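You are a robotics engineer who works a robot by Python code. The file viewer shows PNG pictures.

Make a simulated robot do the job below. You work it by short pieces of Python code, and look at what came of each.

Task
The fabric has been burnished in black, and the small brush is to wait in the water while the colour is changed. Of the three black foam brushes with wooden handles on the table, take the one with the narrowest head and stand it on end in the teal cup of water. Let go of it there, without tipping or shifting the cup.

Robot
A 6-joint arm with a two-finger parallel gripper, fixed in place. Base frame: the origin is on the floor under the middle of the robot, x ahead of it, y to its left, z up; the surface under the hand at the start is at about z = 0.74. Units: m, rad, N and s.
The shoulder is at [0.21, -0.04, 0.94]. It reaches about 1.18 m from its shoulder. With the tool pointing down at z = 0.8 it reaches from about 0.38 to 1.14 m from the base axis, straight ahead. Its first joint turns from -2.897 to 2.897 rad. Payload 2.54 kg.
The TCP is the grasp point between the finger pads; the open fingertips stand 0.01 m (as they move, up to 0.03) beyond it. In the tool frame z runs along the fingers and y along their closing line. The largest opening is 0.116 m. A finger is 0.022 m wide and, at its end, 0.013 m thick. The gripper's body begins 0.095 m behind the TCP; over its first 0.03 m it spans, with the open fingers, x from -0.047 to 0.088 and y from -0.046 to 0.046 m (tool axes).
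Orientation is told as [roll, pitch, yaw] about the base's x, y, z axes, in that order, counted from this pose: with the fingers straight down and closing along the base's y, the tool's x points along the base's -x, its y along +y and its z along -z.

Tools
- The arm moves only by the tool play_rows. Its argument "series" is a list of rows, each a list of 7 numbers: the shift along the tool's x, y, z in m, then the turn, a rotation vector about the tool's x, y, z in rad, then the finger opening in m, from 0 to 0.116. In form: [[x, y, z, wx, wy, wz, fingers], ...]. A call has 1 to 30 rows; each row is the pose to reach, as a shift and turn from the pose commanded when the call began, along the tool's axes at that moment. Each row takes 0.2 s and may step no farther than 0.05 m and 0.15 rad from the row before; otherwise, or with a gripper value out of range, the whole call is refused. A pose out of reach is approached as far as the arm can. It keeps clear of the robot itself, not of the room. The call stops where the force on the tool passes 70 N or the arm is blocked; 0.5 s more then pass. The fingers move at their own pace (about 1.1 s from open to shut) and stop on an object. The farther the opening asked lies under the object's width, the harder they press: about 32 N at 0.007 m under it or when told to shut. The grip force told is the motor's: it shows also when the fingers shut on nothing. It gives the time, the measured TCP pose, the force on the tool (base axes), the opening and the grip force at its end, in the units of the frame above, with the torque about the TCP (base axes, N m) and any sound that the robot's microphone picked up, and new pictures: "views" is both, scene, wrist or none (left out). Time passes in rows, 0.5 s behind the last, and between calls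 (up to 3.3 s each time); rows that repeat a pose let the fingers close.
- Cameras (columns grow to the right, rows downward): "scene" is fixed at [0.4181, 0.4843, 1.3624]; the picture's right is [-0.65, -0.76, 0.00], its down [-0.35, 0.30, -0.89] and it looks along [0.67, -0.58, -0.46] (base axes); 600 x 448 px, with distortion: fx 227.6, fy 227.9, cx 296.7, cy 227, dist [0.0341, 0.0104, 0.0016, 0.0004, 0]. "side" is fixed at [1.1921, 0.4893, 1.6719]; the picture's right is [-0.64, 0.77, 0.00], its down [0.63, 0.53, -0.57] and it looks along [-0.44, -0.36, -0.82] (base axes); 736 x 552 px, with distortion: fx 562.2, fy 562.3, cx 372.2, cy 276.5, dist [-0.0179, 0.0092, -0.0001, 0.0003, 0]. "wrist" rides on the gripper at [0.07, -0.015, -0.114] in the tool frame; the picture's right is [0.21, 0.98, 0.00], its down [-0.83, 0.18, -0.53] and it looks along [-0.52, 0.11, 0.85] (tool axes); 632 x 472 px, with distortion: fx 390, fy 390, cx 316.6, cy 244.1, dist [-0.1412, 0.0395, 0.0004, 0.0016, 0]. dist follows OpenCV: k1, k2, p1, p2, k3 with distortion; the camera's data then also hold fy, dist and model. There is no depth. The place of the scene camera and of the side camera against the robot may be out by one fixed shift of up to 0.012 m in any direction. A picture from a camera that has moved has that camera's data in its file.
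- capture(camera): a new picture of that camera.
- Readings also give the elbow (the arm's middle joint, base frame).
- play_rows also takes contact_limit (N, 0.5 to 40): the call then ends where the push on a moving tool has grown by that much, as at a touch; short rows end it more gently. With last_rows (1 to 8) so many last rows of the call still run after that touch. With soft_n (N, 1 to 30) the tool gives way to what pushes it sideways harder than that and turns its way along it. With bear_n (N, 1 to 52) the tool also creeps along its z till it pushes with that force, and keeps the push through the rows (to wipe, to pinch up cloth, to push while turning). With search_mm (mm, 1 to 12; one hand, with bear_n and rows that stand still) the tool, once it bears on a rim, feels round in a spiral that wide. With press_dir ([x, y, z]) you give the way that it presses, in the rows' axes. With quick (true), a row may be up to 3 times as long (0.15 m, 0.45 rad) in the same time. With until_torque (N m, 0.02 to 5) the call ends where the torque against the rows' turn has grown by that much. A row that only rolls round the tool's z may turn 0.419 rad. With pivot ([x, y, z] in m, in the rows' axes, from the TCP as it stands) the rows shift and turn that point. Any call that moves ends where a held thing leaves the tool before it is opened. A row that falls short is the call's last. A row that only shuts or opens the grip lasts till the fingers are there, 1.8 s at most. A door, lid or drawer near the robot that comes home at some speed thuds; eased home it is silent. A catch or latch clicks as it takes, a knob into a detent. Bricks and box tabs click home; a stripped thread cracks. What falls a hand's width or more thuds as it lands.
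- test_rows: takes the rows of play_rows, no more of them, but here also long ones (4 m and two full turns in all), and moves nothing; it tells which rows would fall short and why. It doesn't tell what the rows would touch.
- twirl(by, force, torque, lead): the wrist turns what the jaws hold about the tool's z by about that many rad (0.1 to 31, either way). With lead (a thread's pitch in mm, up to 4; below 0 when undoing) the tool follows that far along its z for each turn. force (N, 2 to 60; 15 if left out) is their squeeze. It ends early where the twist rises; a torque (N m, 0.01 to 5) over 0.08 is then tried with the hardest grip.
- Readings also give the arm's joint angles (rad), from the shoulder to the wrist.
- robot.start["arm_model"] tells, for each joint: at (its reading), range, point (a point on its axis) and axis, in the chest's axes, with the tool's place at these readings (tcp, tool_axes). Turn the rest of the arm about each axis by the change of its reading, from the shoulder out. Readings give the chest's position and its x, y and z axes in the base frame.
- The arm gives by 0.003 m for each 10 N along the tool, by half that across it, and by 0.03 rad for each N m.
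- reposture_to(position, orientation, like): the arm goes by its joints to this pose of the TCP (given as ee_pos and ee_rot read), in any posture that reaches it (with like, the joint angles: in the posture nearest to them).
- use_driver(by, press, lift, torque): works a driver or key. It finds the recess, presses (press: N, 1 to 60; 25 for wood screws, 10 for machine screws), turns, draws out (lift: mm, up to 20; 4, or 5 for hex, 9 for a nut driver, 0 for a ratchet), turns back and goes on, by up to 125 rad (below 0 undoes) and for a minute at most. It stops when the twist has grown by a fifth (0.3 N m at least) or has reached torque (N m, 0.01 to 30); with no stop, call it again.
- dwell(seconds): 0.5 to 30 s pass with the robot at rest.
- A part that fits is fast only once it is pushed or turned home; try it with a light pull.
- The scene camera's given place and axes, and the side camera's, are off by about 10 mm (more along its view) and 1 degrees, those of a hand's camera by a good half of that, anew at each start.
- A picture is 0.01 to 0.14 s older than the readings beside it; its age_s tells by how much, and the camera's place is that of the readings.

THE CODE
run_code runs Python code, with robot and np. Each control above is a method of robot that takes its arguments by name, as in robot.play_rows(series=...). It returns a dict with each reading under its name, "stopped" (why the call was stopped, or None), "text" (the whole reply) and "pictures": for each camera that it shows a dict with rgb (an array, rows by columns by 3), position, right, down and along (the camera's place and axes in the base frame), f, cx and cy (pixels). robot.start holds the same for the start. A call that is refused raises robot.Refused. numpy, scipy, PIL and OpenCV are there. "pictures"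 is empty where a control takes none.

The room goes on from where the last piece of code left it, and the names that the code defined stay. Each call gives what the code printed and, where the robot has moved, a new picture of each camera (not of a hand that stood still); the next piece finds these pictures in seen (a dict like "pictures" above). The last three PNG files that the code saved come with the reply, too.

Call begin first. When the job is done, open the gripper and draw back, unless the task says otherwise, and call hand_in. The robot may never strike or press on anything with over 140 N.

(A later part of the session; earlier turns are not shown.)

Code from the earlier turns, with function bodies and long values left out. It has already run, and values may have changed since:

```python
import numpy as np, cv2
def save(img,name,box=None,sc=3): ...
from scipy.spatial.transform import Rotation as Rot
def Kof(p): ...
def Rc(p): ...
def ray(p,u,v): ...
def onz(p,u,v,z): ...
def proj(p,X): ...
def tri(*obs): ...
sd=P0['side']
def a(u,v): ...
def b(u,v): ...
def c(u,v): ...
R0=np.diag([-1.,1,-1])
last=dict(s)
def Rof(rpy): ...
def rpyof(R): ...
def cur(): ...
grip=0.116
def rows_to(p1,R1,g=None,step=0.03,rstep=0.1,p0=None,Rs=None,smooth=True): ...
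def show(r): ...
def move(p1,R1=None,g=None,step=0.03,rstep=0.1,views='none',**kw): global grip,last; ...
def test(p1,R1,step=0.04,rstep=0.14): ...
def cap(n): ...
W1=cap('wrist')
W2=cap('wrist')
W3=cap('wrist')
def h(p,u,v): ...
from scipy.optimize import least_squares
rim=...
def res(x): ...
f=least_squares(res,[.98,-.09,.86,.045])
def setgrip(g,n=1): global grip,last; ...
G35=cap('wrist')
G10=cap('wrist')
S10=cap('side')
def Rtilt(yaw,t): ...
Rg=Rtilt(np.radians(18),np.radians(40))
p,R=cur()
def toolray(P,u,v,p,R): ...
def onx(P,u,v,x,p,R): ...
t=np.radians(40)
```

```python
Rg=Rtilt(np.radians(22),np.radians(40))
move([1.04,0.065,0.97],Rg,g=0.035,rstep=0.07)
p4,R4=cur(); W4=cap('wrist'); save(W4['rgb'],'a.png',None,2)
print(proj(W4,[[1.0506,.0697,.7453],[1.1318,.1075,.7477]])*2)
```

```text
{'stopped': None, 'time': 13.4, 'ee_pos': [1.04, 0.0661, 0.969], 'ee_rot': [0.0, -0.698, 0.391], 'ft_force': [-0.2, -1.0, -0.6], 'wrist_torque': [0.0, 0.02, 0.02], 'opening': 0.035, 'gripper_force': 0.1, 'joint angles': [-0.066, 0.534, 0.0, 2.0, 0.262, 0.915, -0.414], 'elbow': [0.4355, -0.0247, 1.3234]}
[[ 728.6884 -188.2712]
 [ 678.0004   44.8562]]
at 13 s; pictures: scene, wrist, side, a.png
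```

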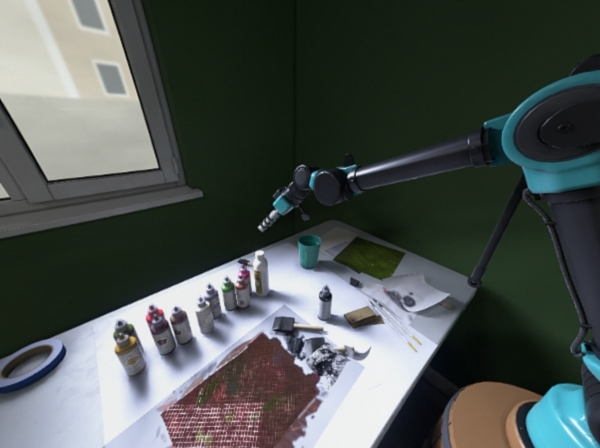

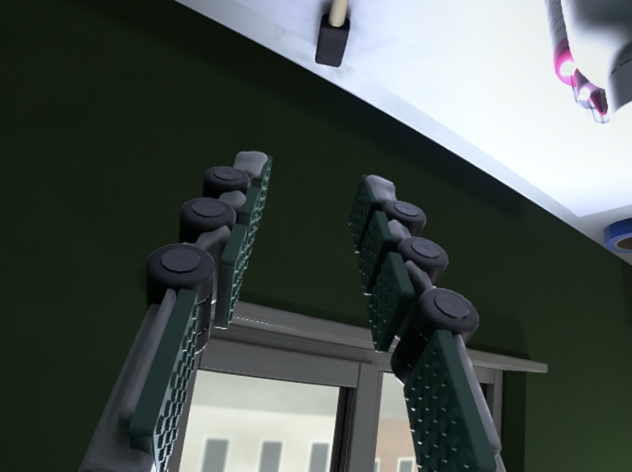

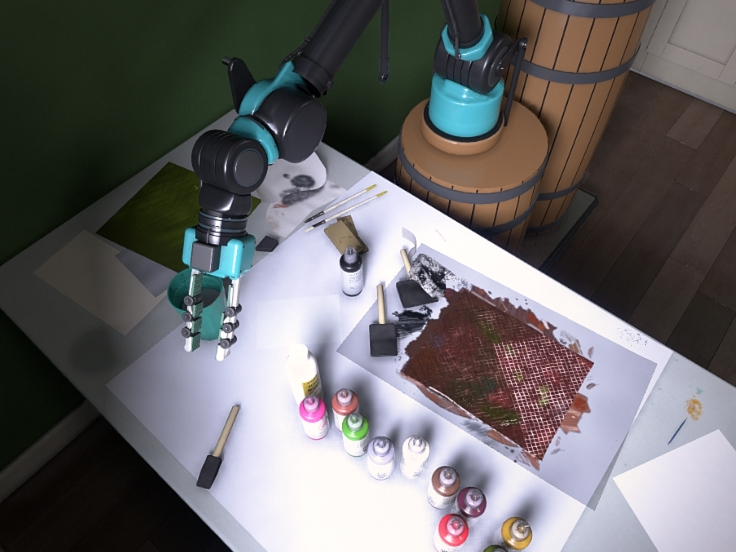

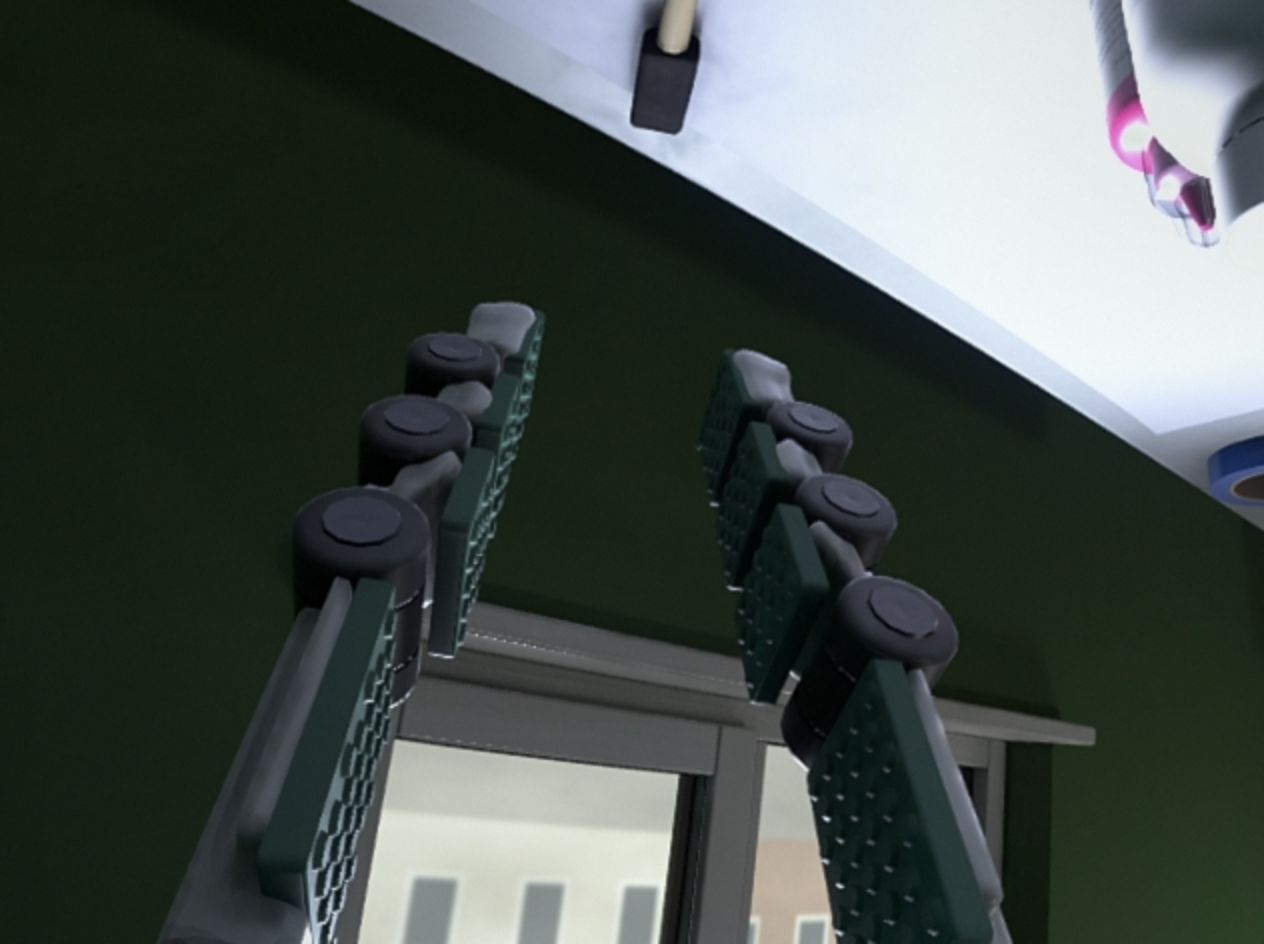

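```python
move([1.045,0.067,0.88],Rg,step=0.02,contact_limit=4)
W5=cap('wrist'); S5=cap('side'); N5=cap('scene')
save(W5['rgb'],'a.png',None,2); save(S5['rgb'],'b.png',(130,200,400,510),3.5); save(N5['rgb'],'c.png',(200,170,400,330),5)
print(proj(W5,[[1.0506,.0697,.7453],[1.1318,.1075,.7477]])*2)
```

```text
{'stopped': None, 'time': 17.3, 'ee_pos': [1.0461, 0.0661, 0.8823], 'ee_rot': [-0.001, -0.695, 0.38], 'ft_force': [-0.1, -0.3, 0.0], 'wrist_torque': [-0.03, 0.01, -0.01], 'opening': 0.035, 'gripper_force': 0.0, 'joint angles': [-0.07, 0.642, 0.0, 2.178, 0.25, 0.915, -0.394], 'elbow': [0.4758, -0.0224, 1.3003]}
[[711.8389 -16.3988]
 [659.9611 212.8645]]
at 17 s; pictures: scene, wrist, side, a.png, b.png, c.png
```

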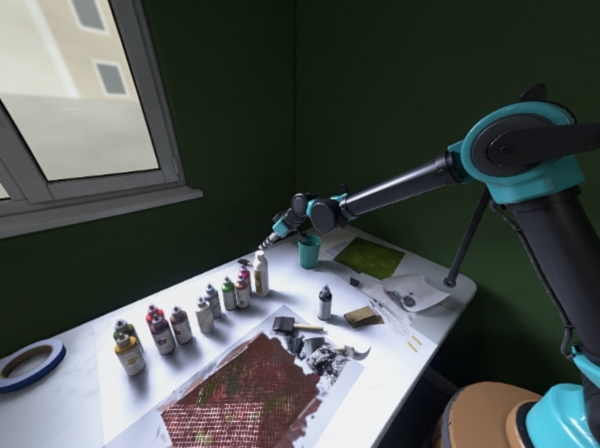

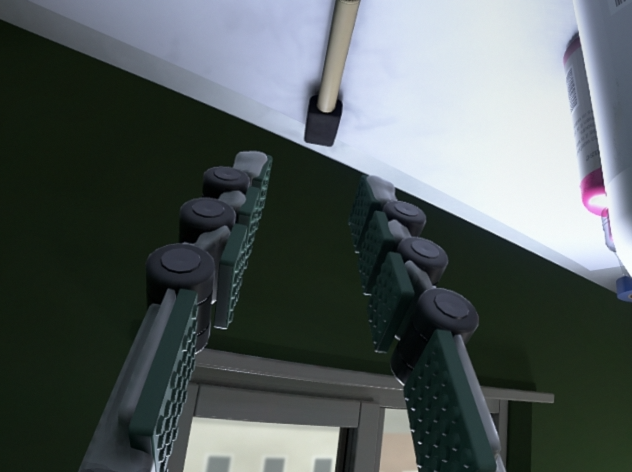

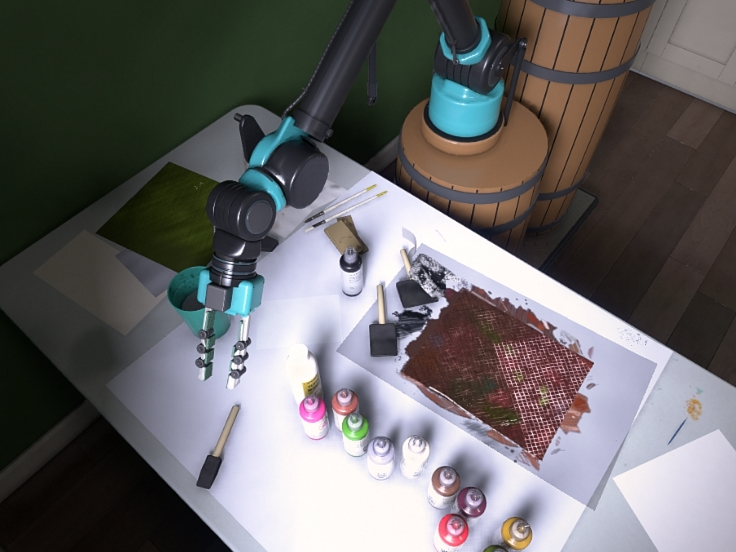

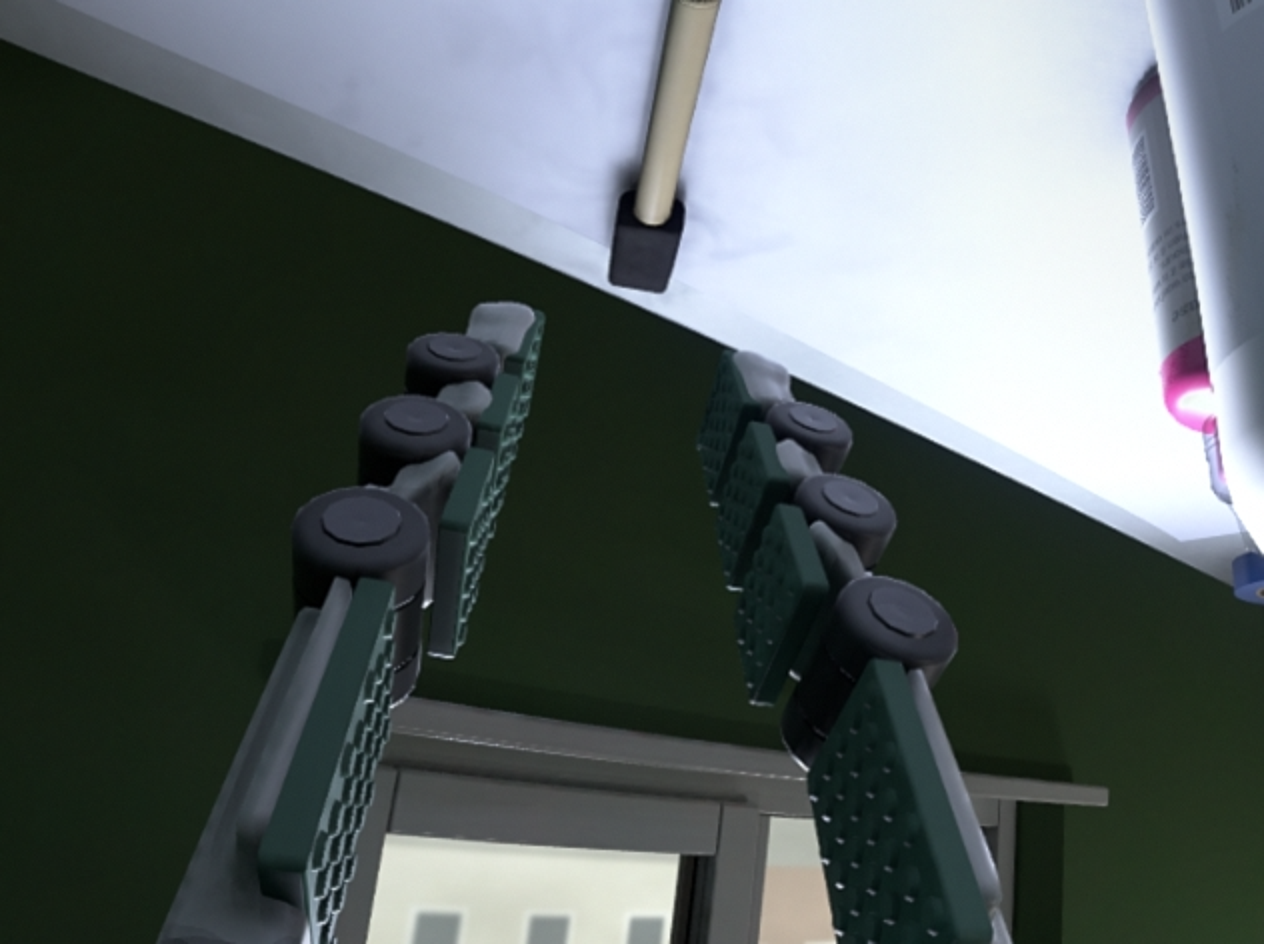

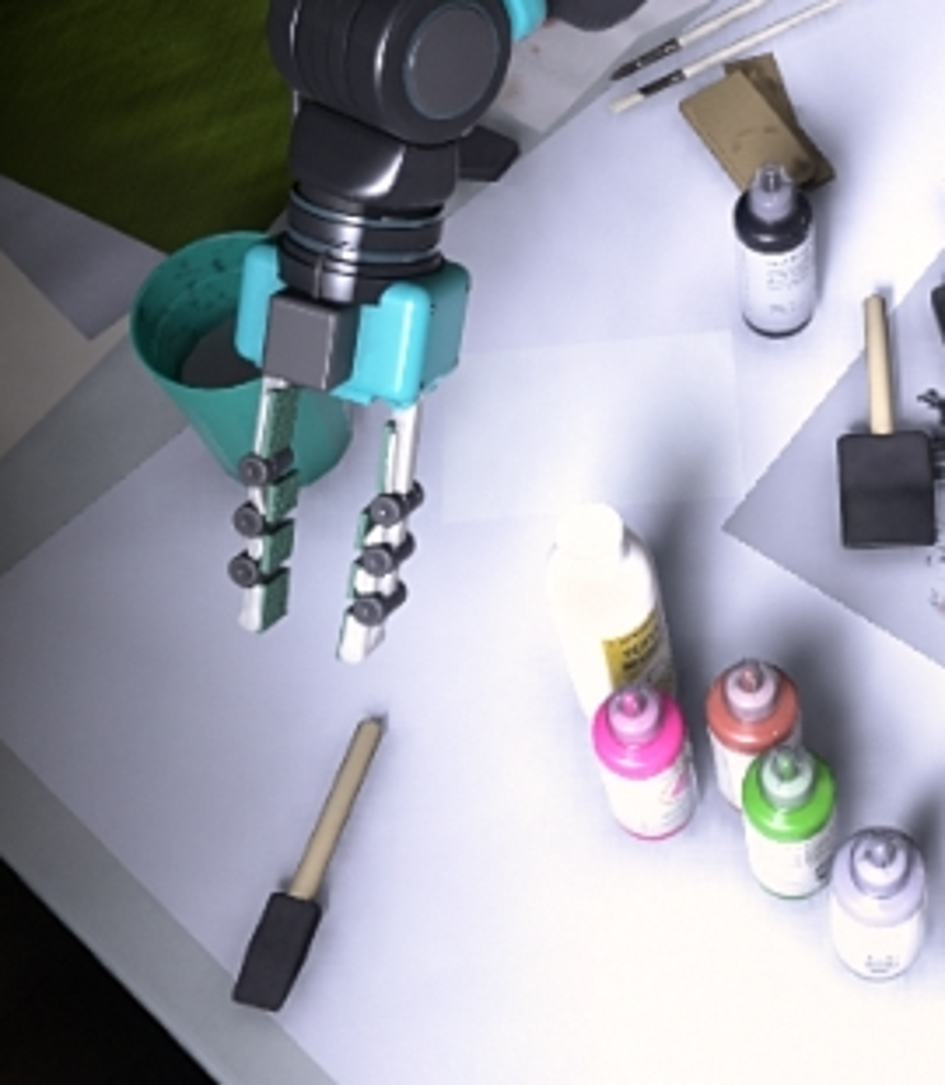

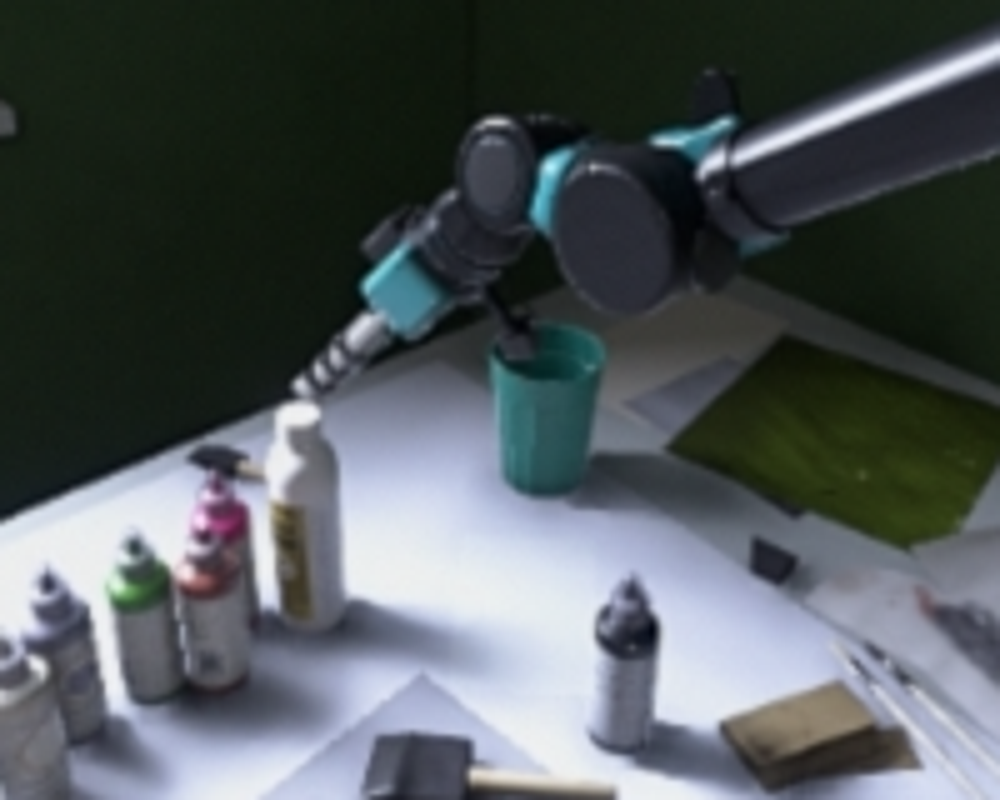

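```python
move([1.049,0.070,0.81],Rg,step=0.02,contact_limit=3)
p6,R6=cur(); W6=cap('wrist'); S6=cap('side'); N6=cap('scene')
save(W6['rgb'],'a.png',None,2); save(S6['rgb'],'b.png',(130,200,400,510),3.5); save(N6['rgb'],'c.png',(200,170,400,330),5)
print(proj(W6,[[1.0506,.0697,.7453],[1.1318,.1075,.7477]])*2)
```

```text
{'stopped': None, 'time': 20.6, 'ee_pos': [1.0489, 0.068, 0.8079], 'ee_rot': [-0.001, -0.695, 0.38], 'ft_force': [-0.2, 0.2, -0.7], 'wrist_torque': [0.02, -0.01, 0.0], 'opening': 0.035, 'gripper_force': 0.1, 'joint angles': [-0.073, 0.752, 0.0, 2.316, 0.246, 0.915, -0.391], 'elbow': [0.5102, -0.0181, 1.2645]}
[[679.8931 196.7325]
 [631.0961 390.2017]]
at 21 s; pictures: scene, wrist, side, a.png, b.png, c.png
```

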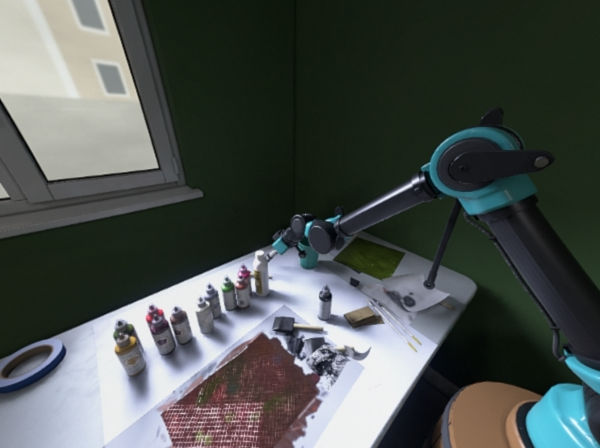

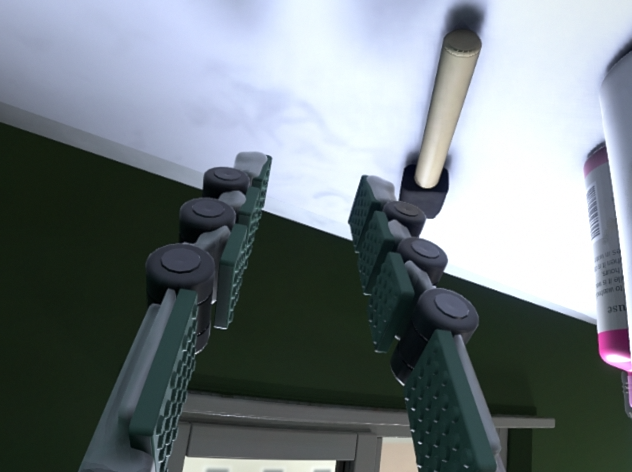

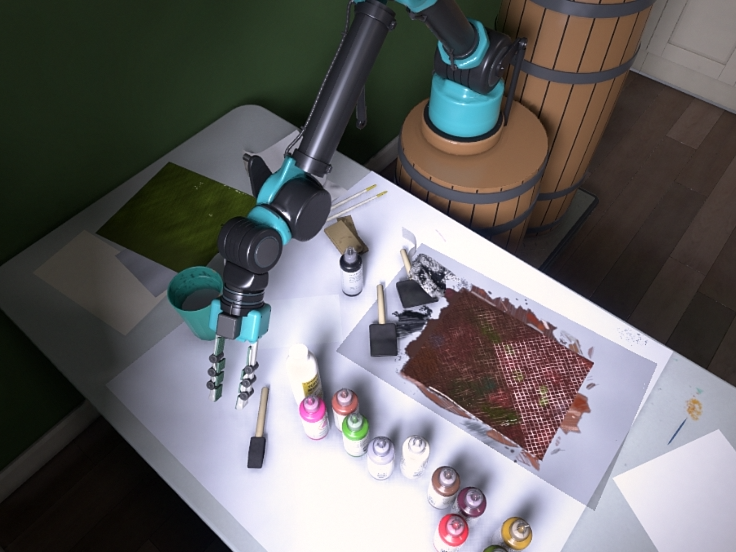

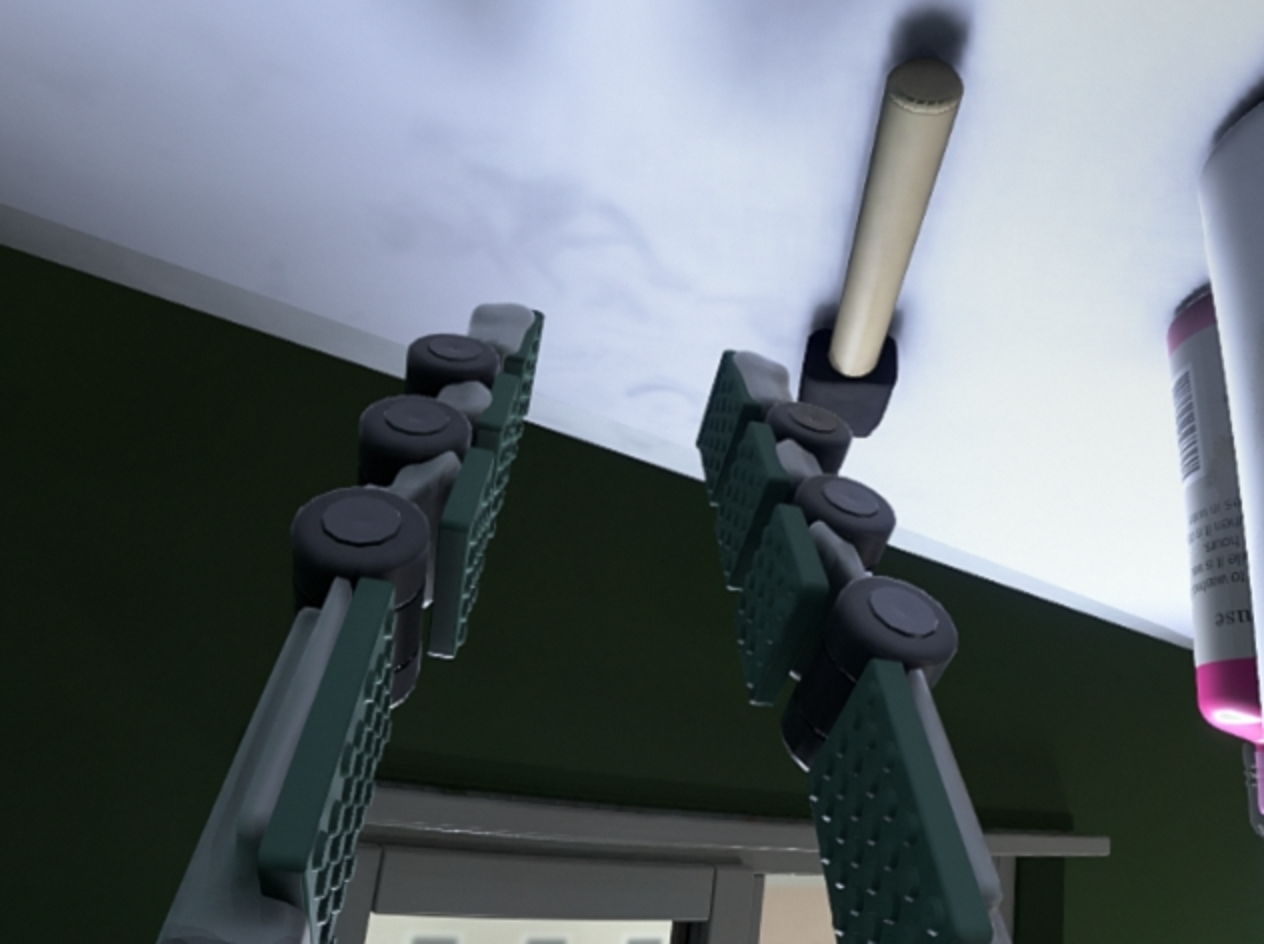

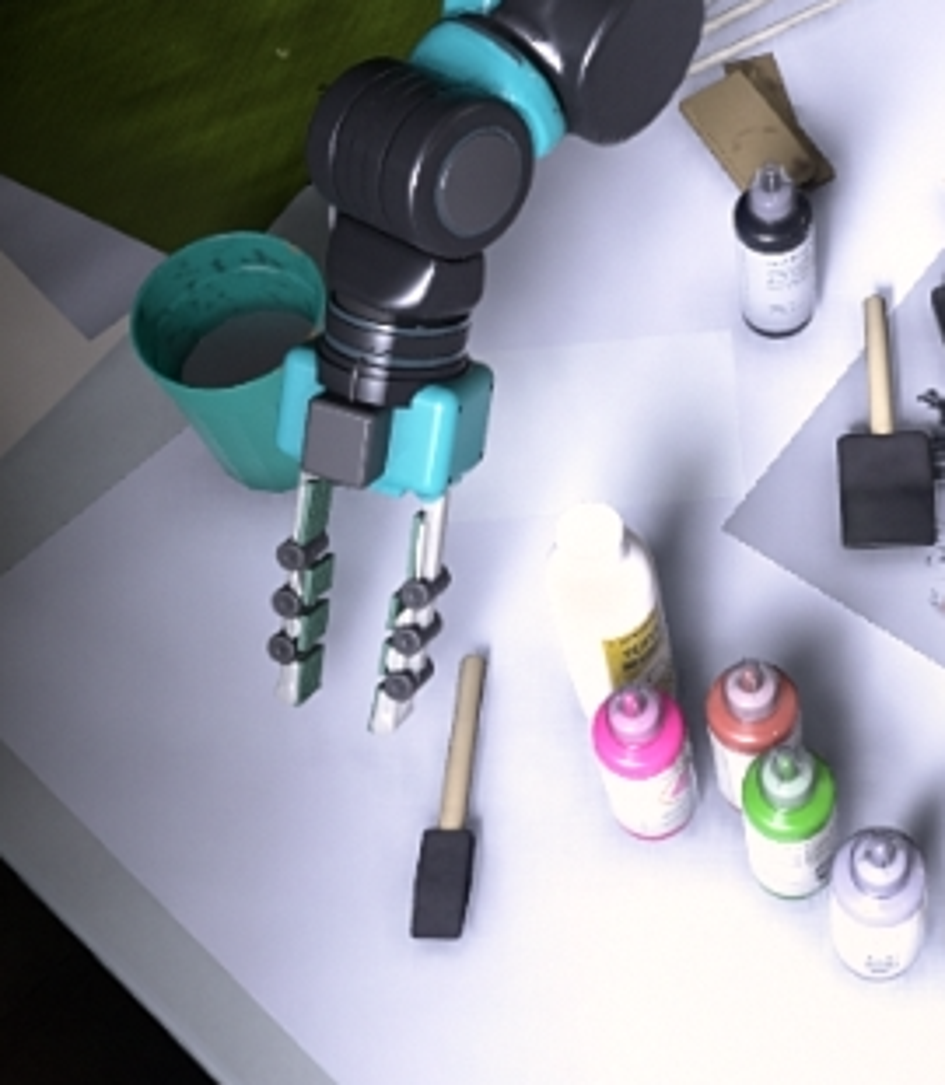

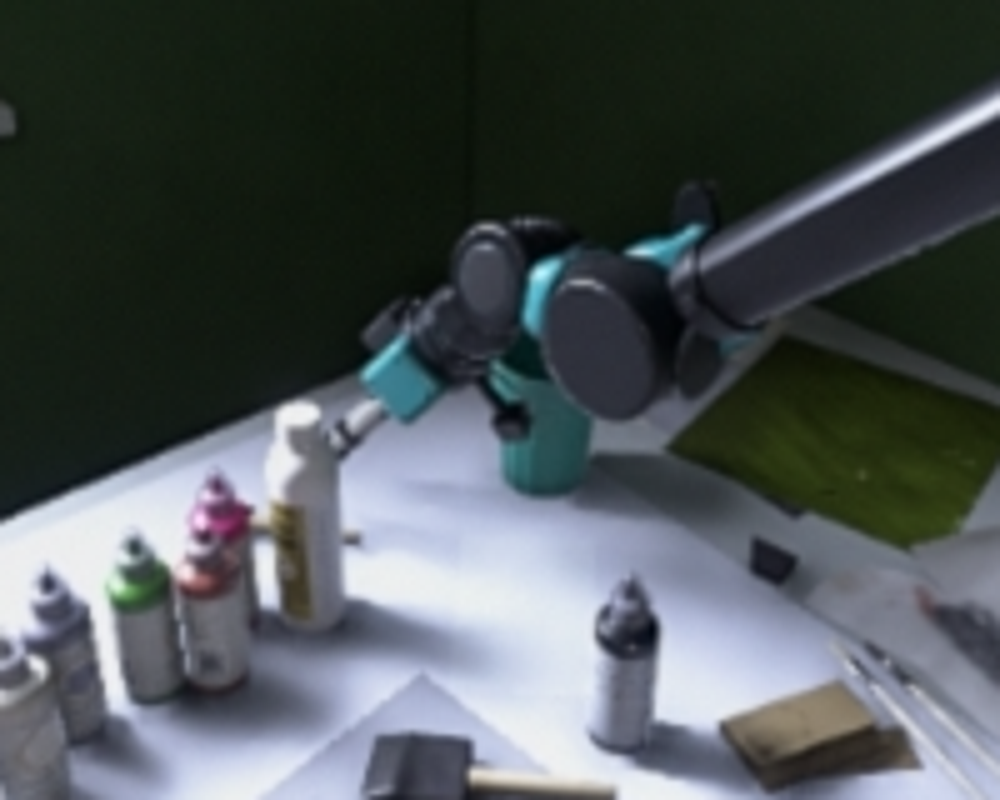

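```python
r=robot.dwell(seconds=1.5); last=r; show(r)
W7=cap('wrist'); S7=cap('side')
def diff(A,B): return np.clip(np.abs(A['rgb'].astype(int)-B['rgb'].astype(int))*3,0,255).astype(np.uint8)
save(diff(S7,sd),'a.png',None,1.5); save(diff(W7,W6),'b.png',None,1)
for z in (.745,.748):
    e=onz(*h(W7,925,85),z); n=onz(*h(W7,855,352),z+.002); print(e,n,np.linalg.norm(e-n),np.degrees(np.arctan2(*(n-e)[1::-1])))
def a2(u,v): return (S6,130+u/3.5-.36,200+v/3.5-.36)
off=np.array([1.0506,.0697,.746])-onz(*a(337,652),.746)
print(off, onz(*a2(473,658),.746)+off, onz(*a2(452,828),.75)+off, onz(*a2(436,936),.746)+off)
```

```text
{'stopped': None, 'time': 22.1, 'ee_pos': [1.0488, 0.0679, 0.8082], 'ee_rot': [-0.001, -0.693, 0.38], 'ft_force': [-0.4, -0.2, -0.9], 'wrist_torque': [-0.01, 0.03, 0.0], 'opening': 0.035, 'gripper_force': 0.1, 'joint angles': [-0.073, 0.75, 0.0, 2.316, 0.246, 0.915, -0.391], 'elbow': [0.5102, -0.0181, 1.2645]}
['mean force: [-0.11, 0.35, 0.05]']
[1.0003 0.0842 0.745 ] [1.068  0.1377 0.747 ] 0.08631943822321116 38.317941238484345
[0.9986 0.0821 0.748 ] [1.0643 0.134  0.75  ] 0.08380275455276771 38.30996629509665
[-0.009  -0.0017  0.    ] [0.9948 0.0835 0.746 ] [1.0628 0.1405 0.75  ] [1.1026 0.1704 0.746 ]
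at 22 s; pictures: scene, wrist, side, a.png, b.png
```

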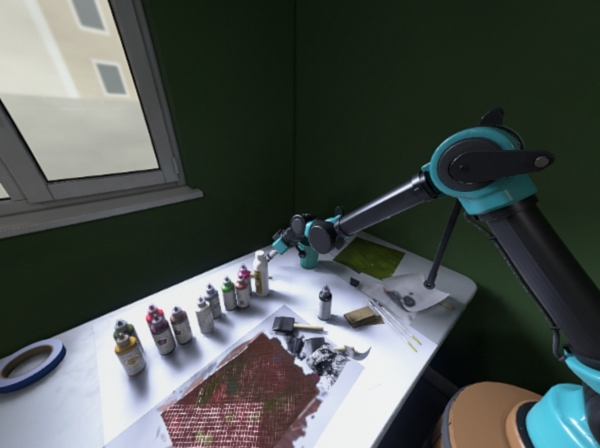

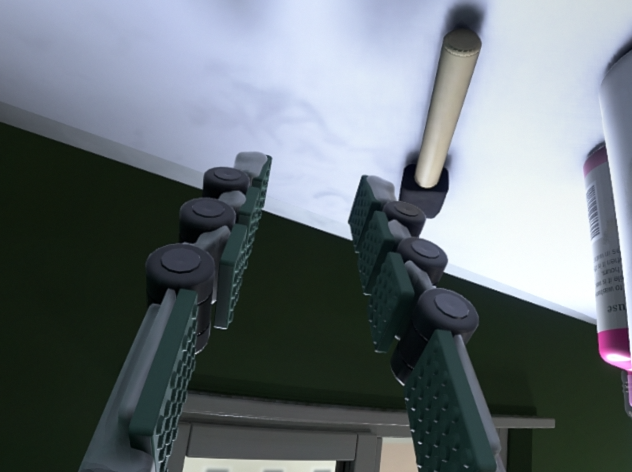

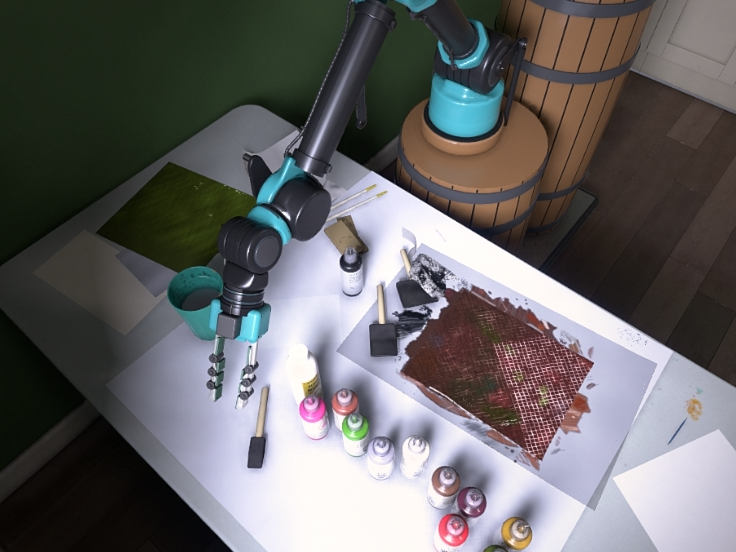

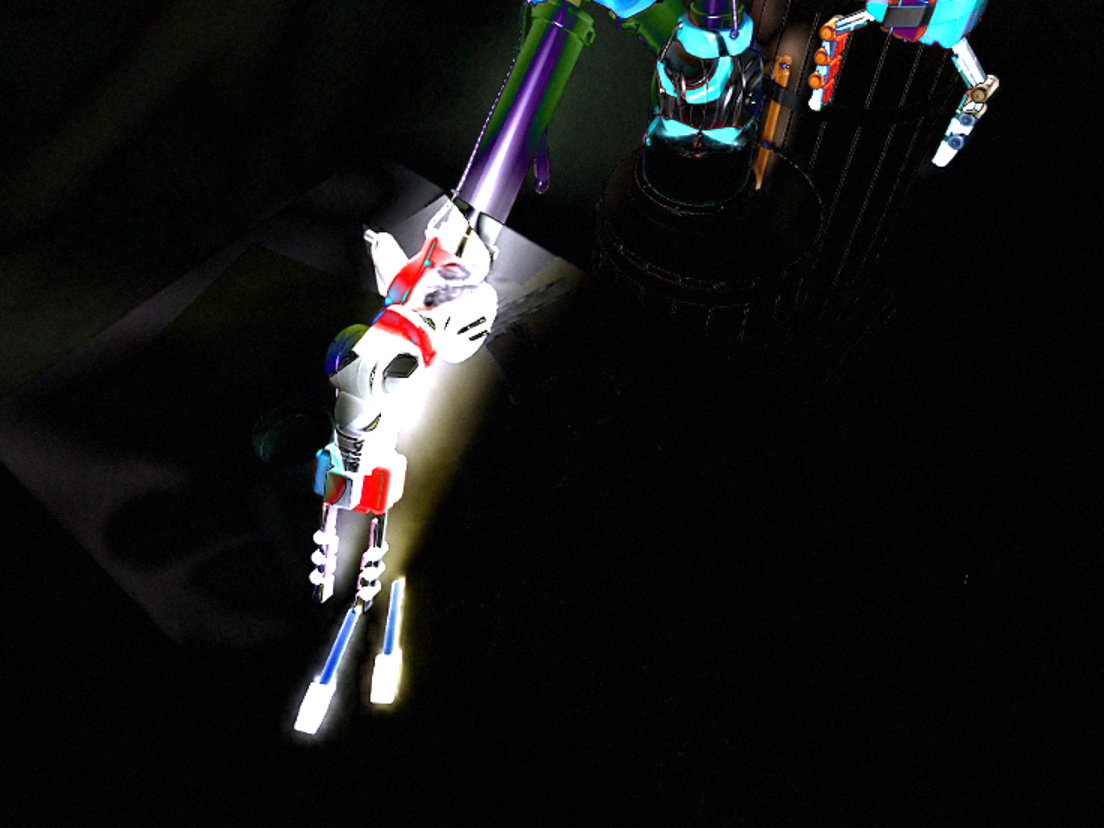

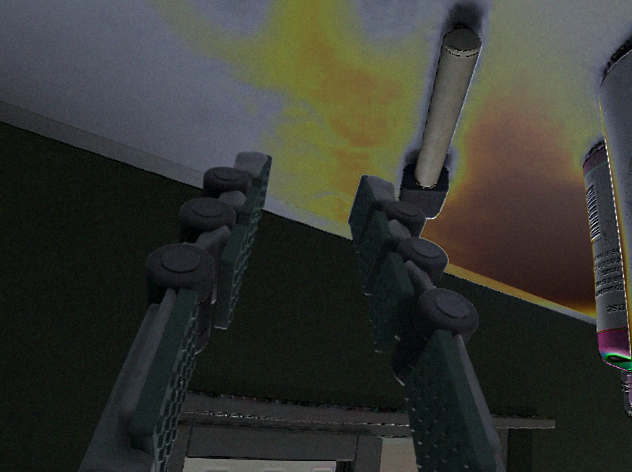

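```python
print('bottle edge',onz(*h(W7,1203,175),.745))
Rg=Rtilt(np.radians(38),np.radians(40))
move([0.999,0.082,0.82],Rg,g=0.030,step=0.01,rstep=0.04,contact_limit=3)
p8,R8=cur(); W8=cap('wrist'); S8=cap('side'); N8=cap('scene')
save(W8['rgb'],'a.png',None,2); save(S8['rgb'],'b.png',(130,200,400,510),3.5)
print(proj(W8,[[0.9986,.0821,.748],[1.0643,.134,.75]])*2)
```

```text
bottle edge [0.9799 0.1358 0.745 ]
{'stopped': None, 'time': 24.6, 'ee_pos': [0.9985, 0.0821, 0.8209], 'ee_rot': [0.0, -0.705, 0.671], 'ft_force': [-0.2, 0.5, 0.0], 'wrist_torque': [-0.02, 0.0, 0.0], 'opening': 0.0301, 'gripper_force': 0.0, 'joint angles': [-0.037, 0.686, 0.0, 2.347, 0.466, 1.019, -0.77], 'elbow': [0.4933, -0.0324, 1.2862]}
[[675.1983 157.9707]
 [614.6157 348.1291]]
at 25 s; pictures: scene, wrist, side, a.png, b.png
```

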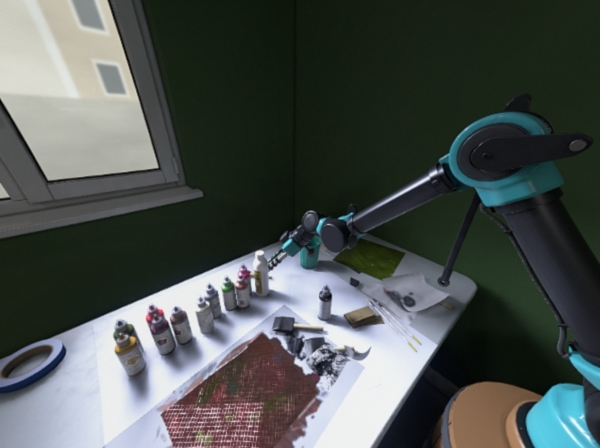

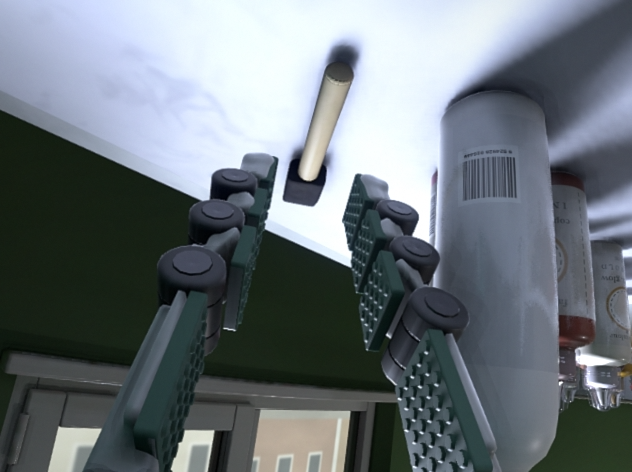

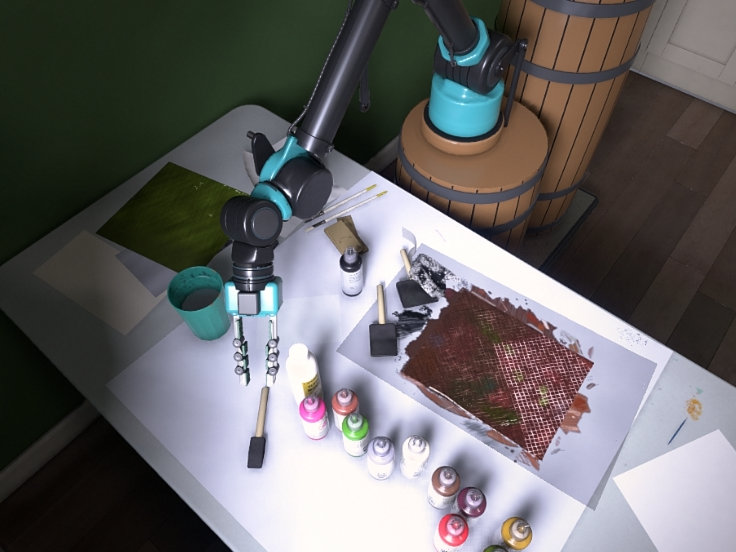

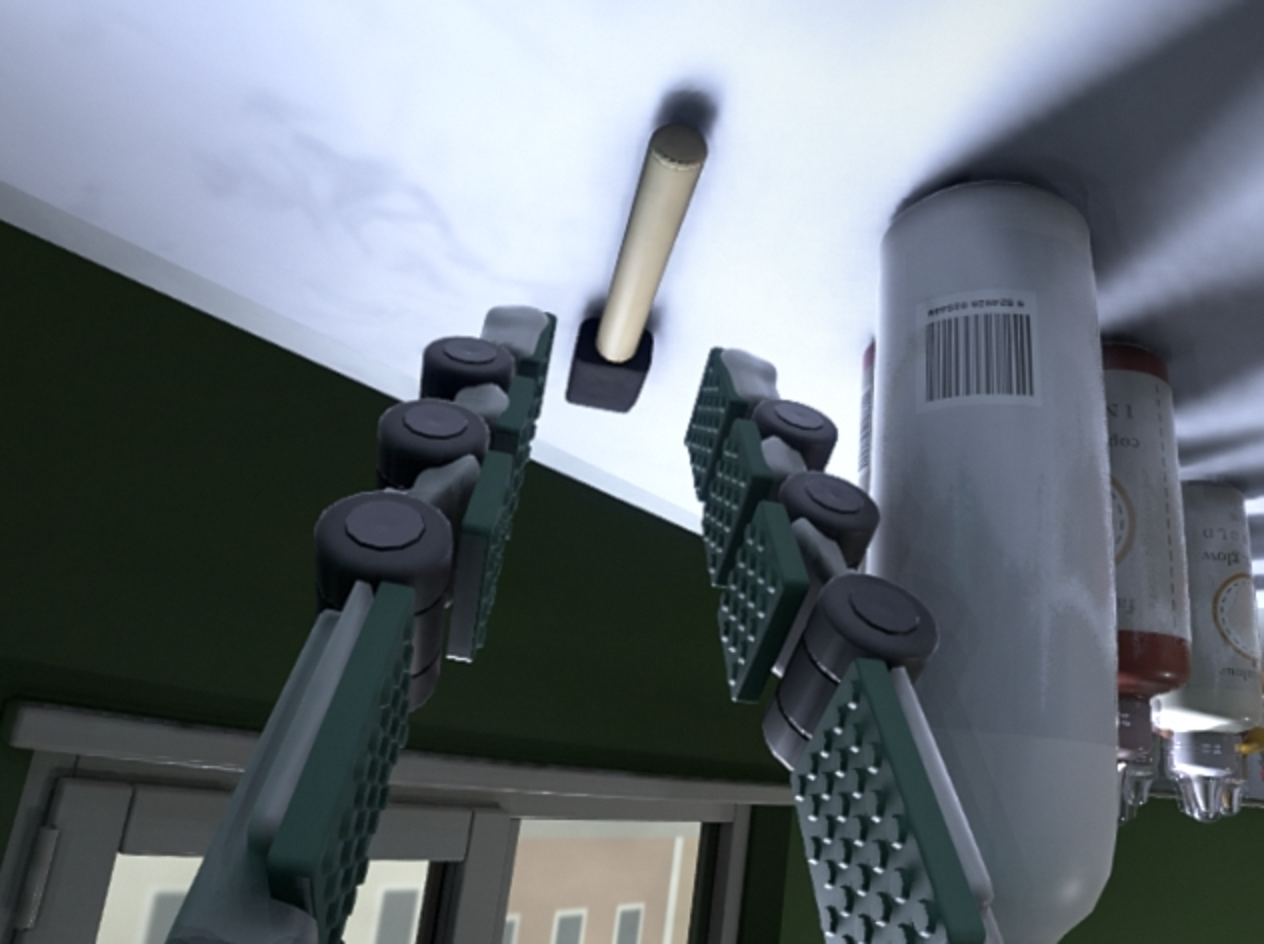

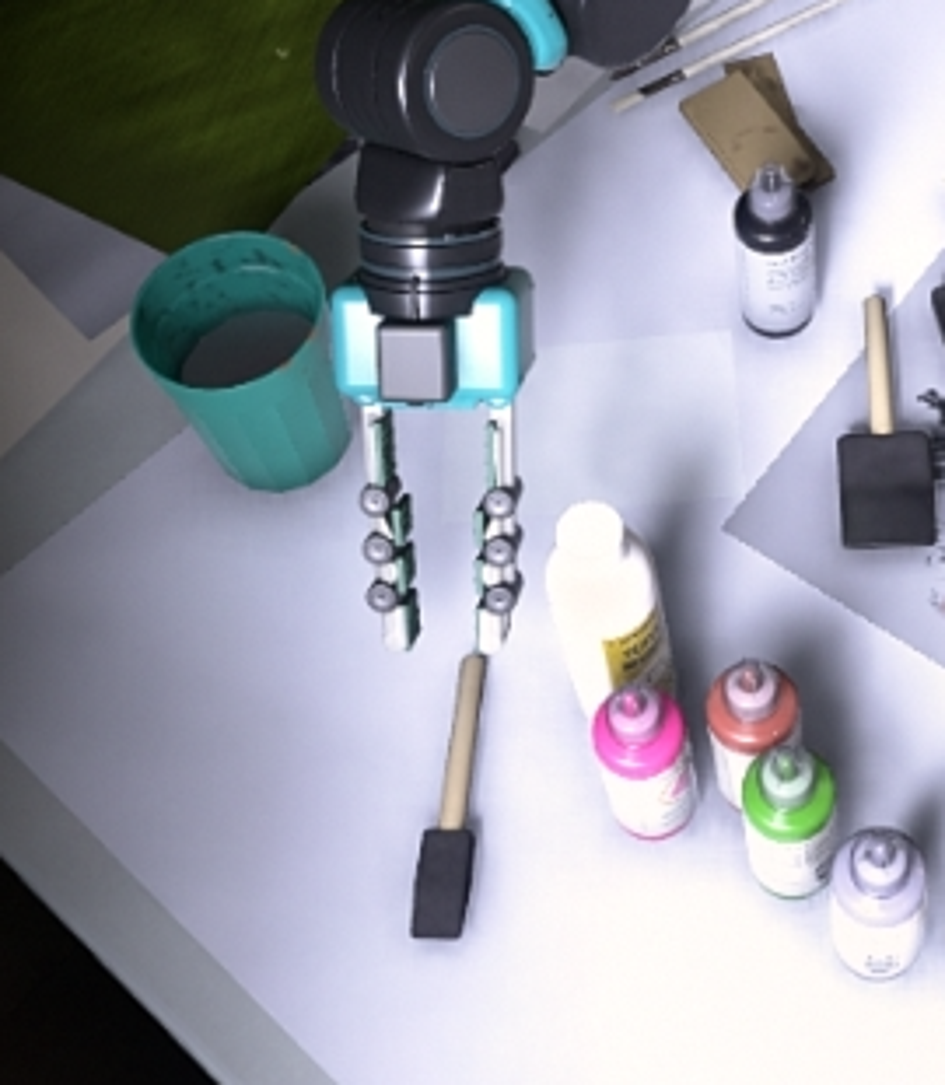

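```python
print(tri(h(W7,925,85),h(W8,679,147)), tri(h(W7,853,355),h(W8,618,345)))
move([0.999,0.083,0.79],Rg,step=0.01,contact_limit=3)
p9,R9=cur(); W9=cap('wrist'); S9=cap('side')
save(W9['rgb'],'a.png',(200,60,460,320),4); save(S9['rgb'],'b.png',(190,330,350,490),6)
```

```text
(array([1.0063, 0.0909, 0.7348]), [0.0006, 0.0006]) (array([1.0923, 0.1609, 0.7284]), [0.0006, 0.0006])
{'stopped': None, 'time': 26.2, 'ee_pos': [0.9997, 0.0836, 0.7879], 'ee_rot': [-0.002, -0.696, 0.663], 'ft_force': [0.5, 0.4, 0.0], 'wrist_torque': [0.01, -0.01, 0.02], 'opening': 0.0301, 'gripper_force': 0.1, 'joint angles': [-0.04, 0.737, 0.0, 2.402, 0.454, 1.021, -0.752], 'elbow': [0.5117, -0.0278, 1.2693]}
at 26 s; pictures: scene, wrist, side, a.png, b.png
```

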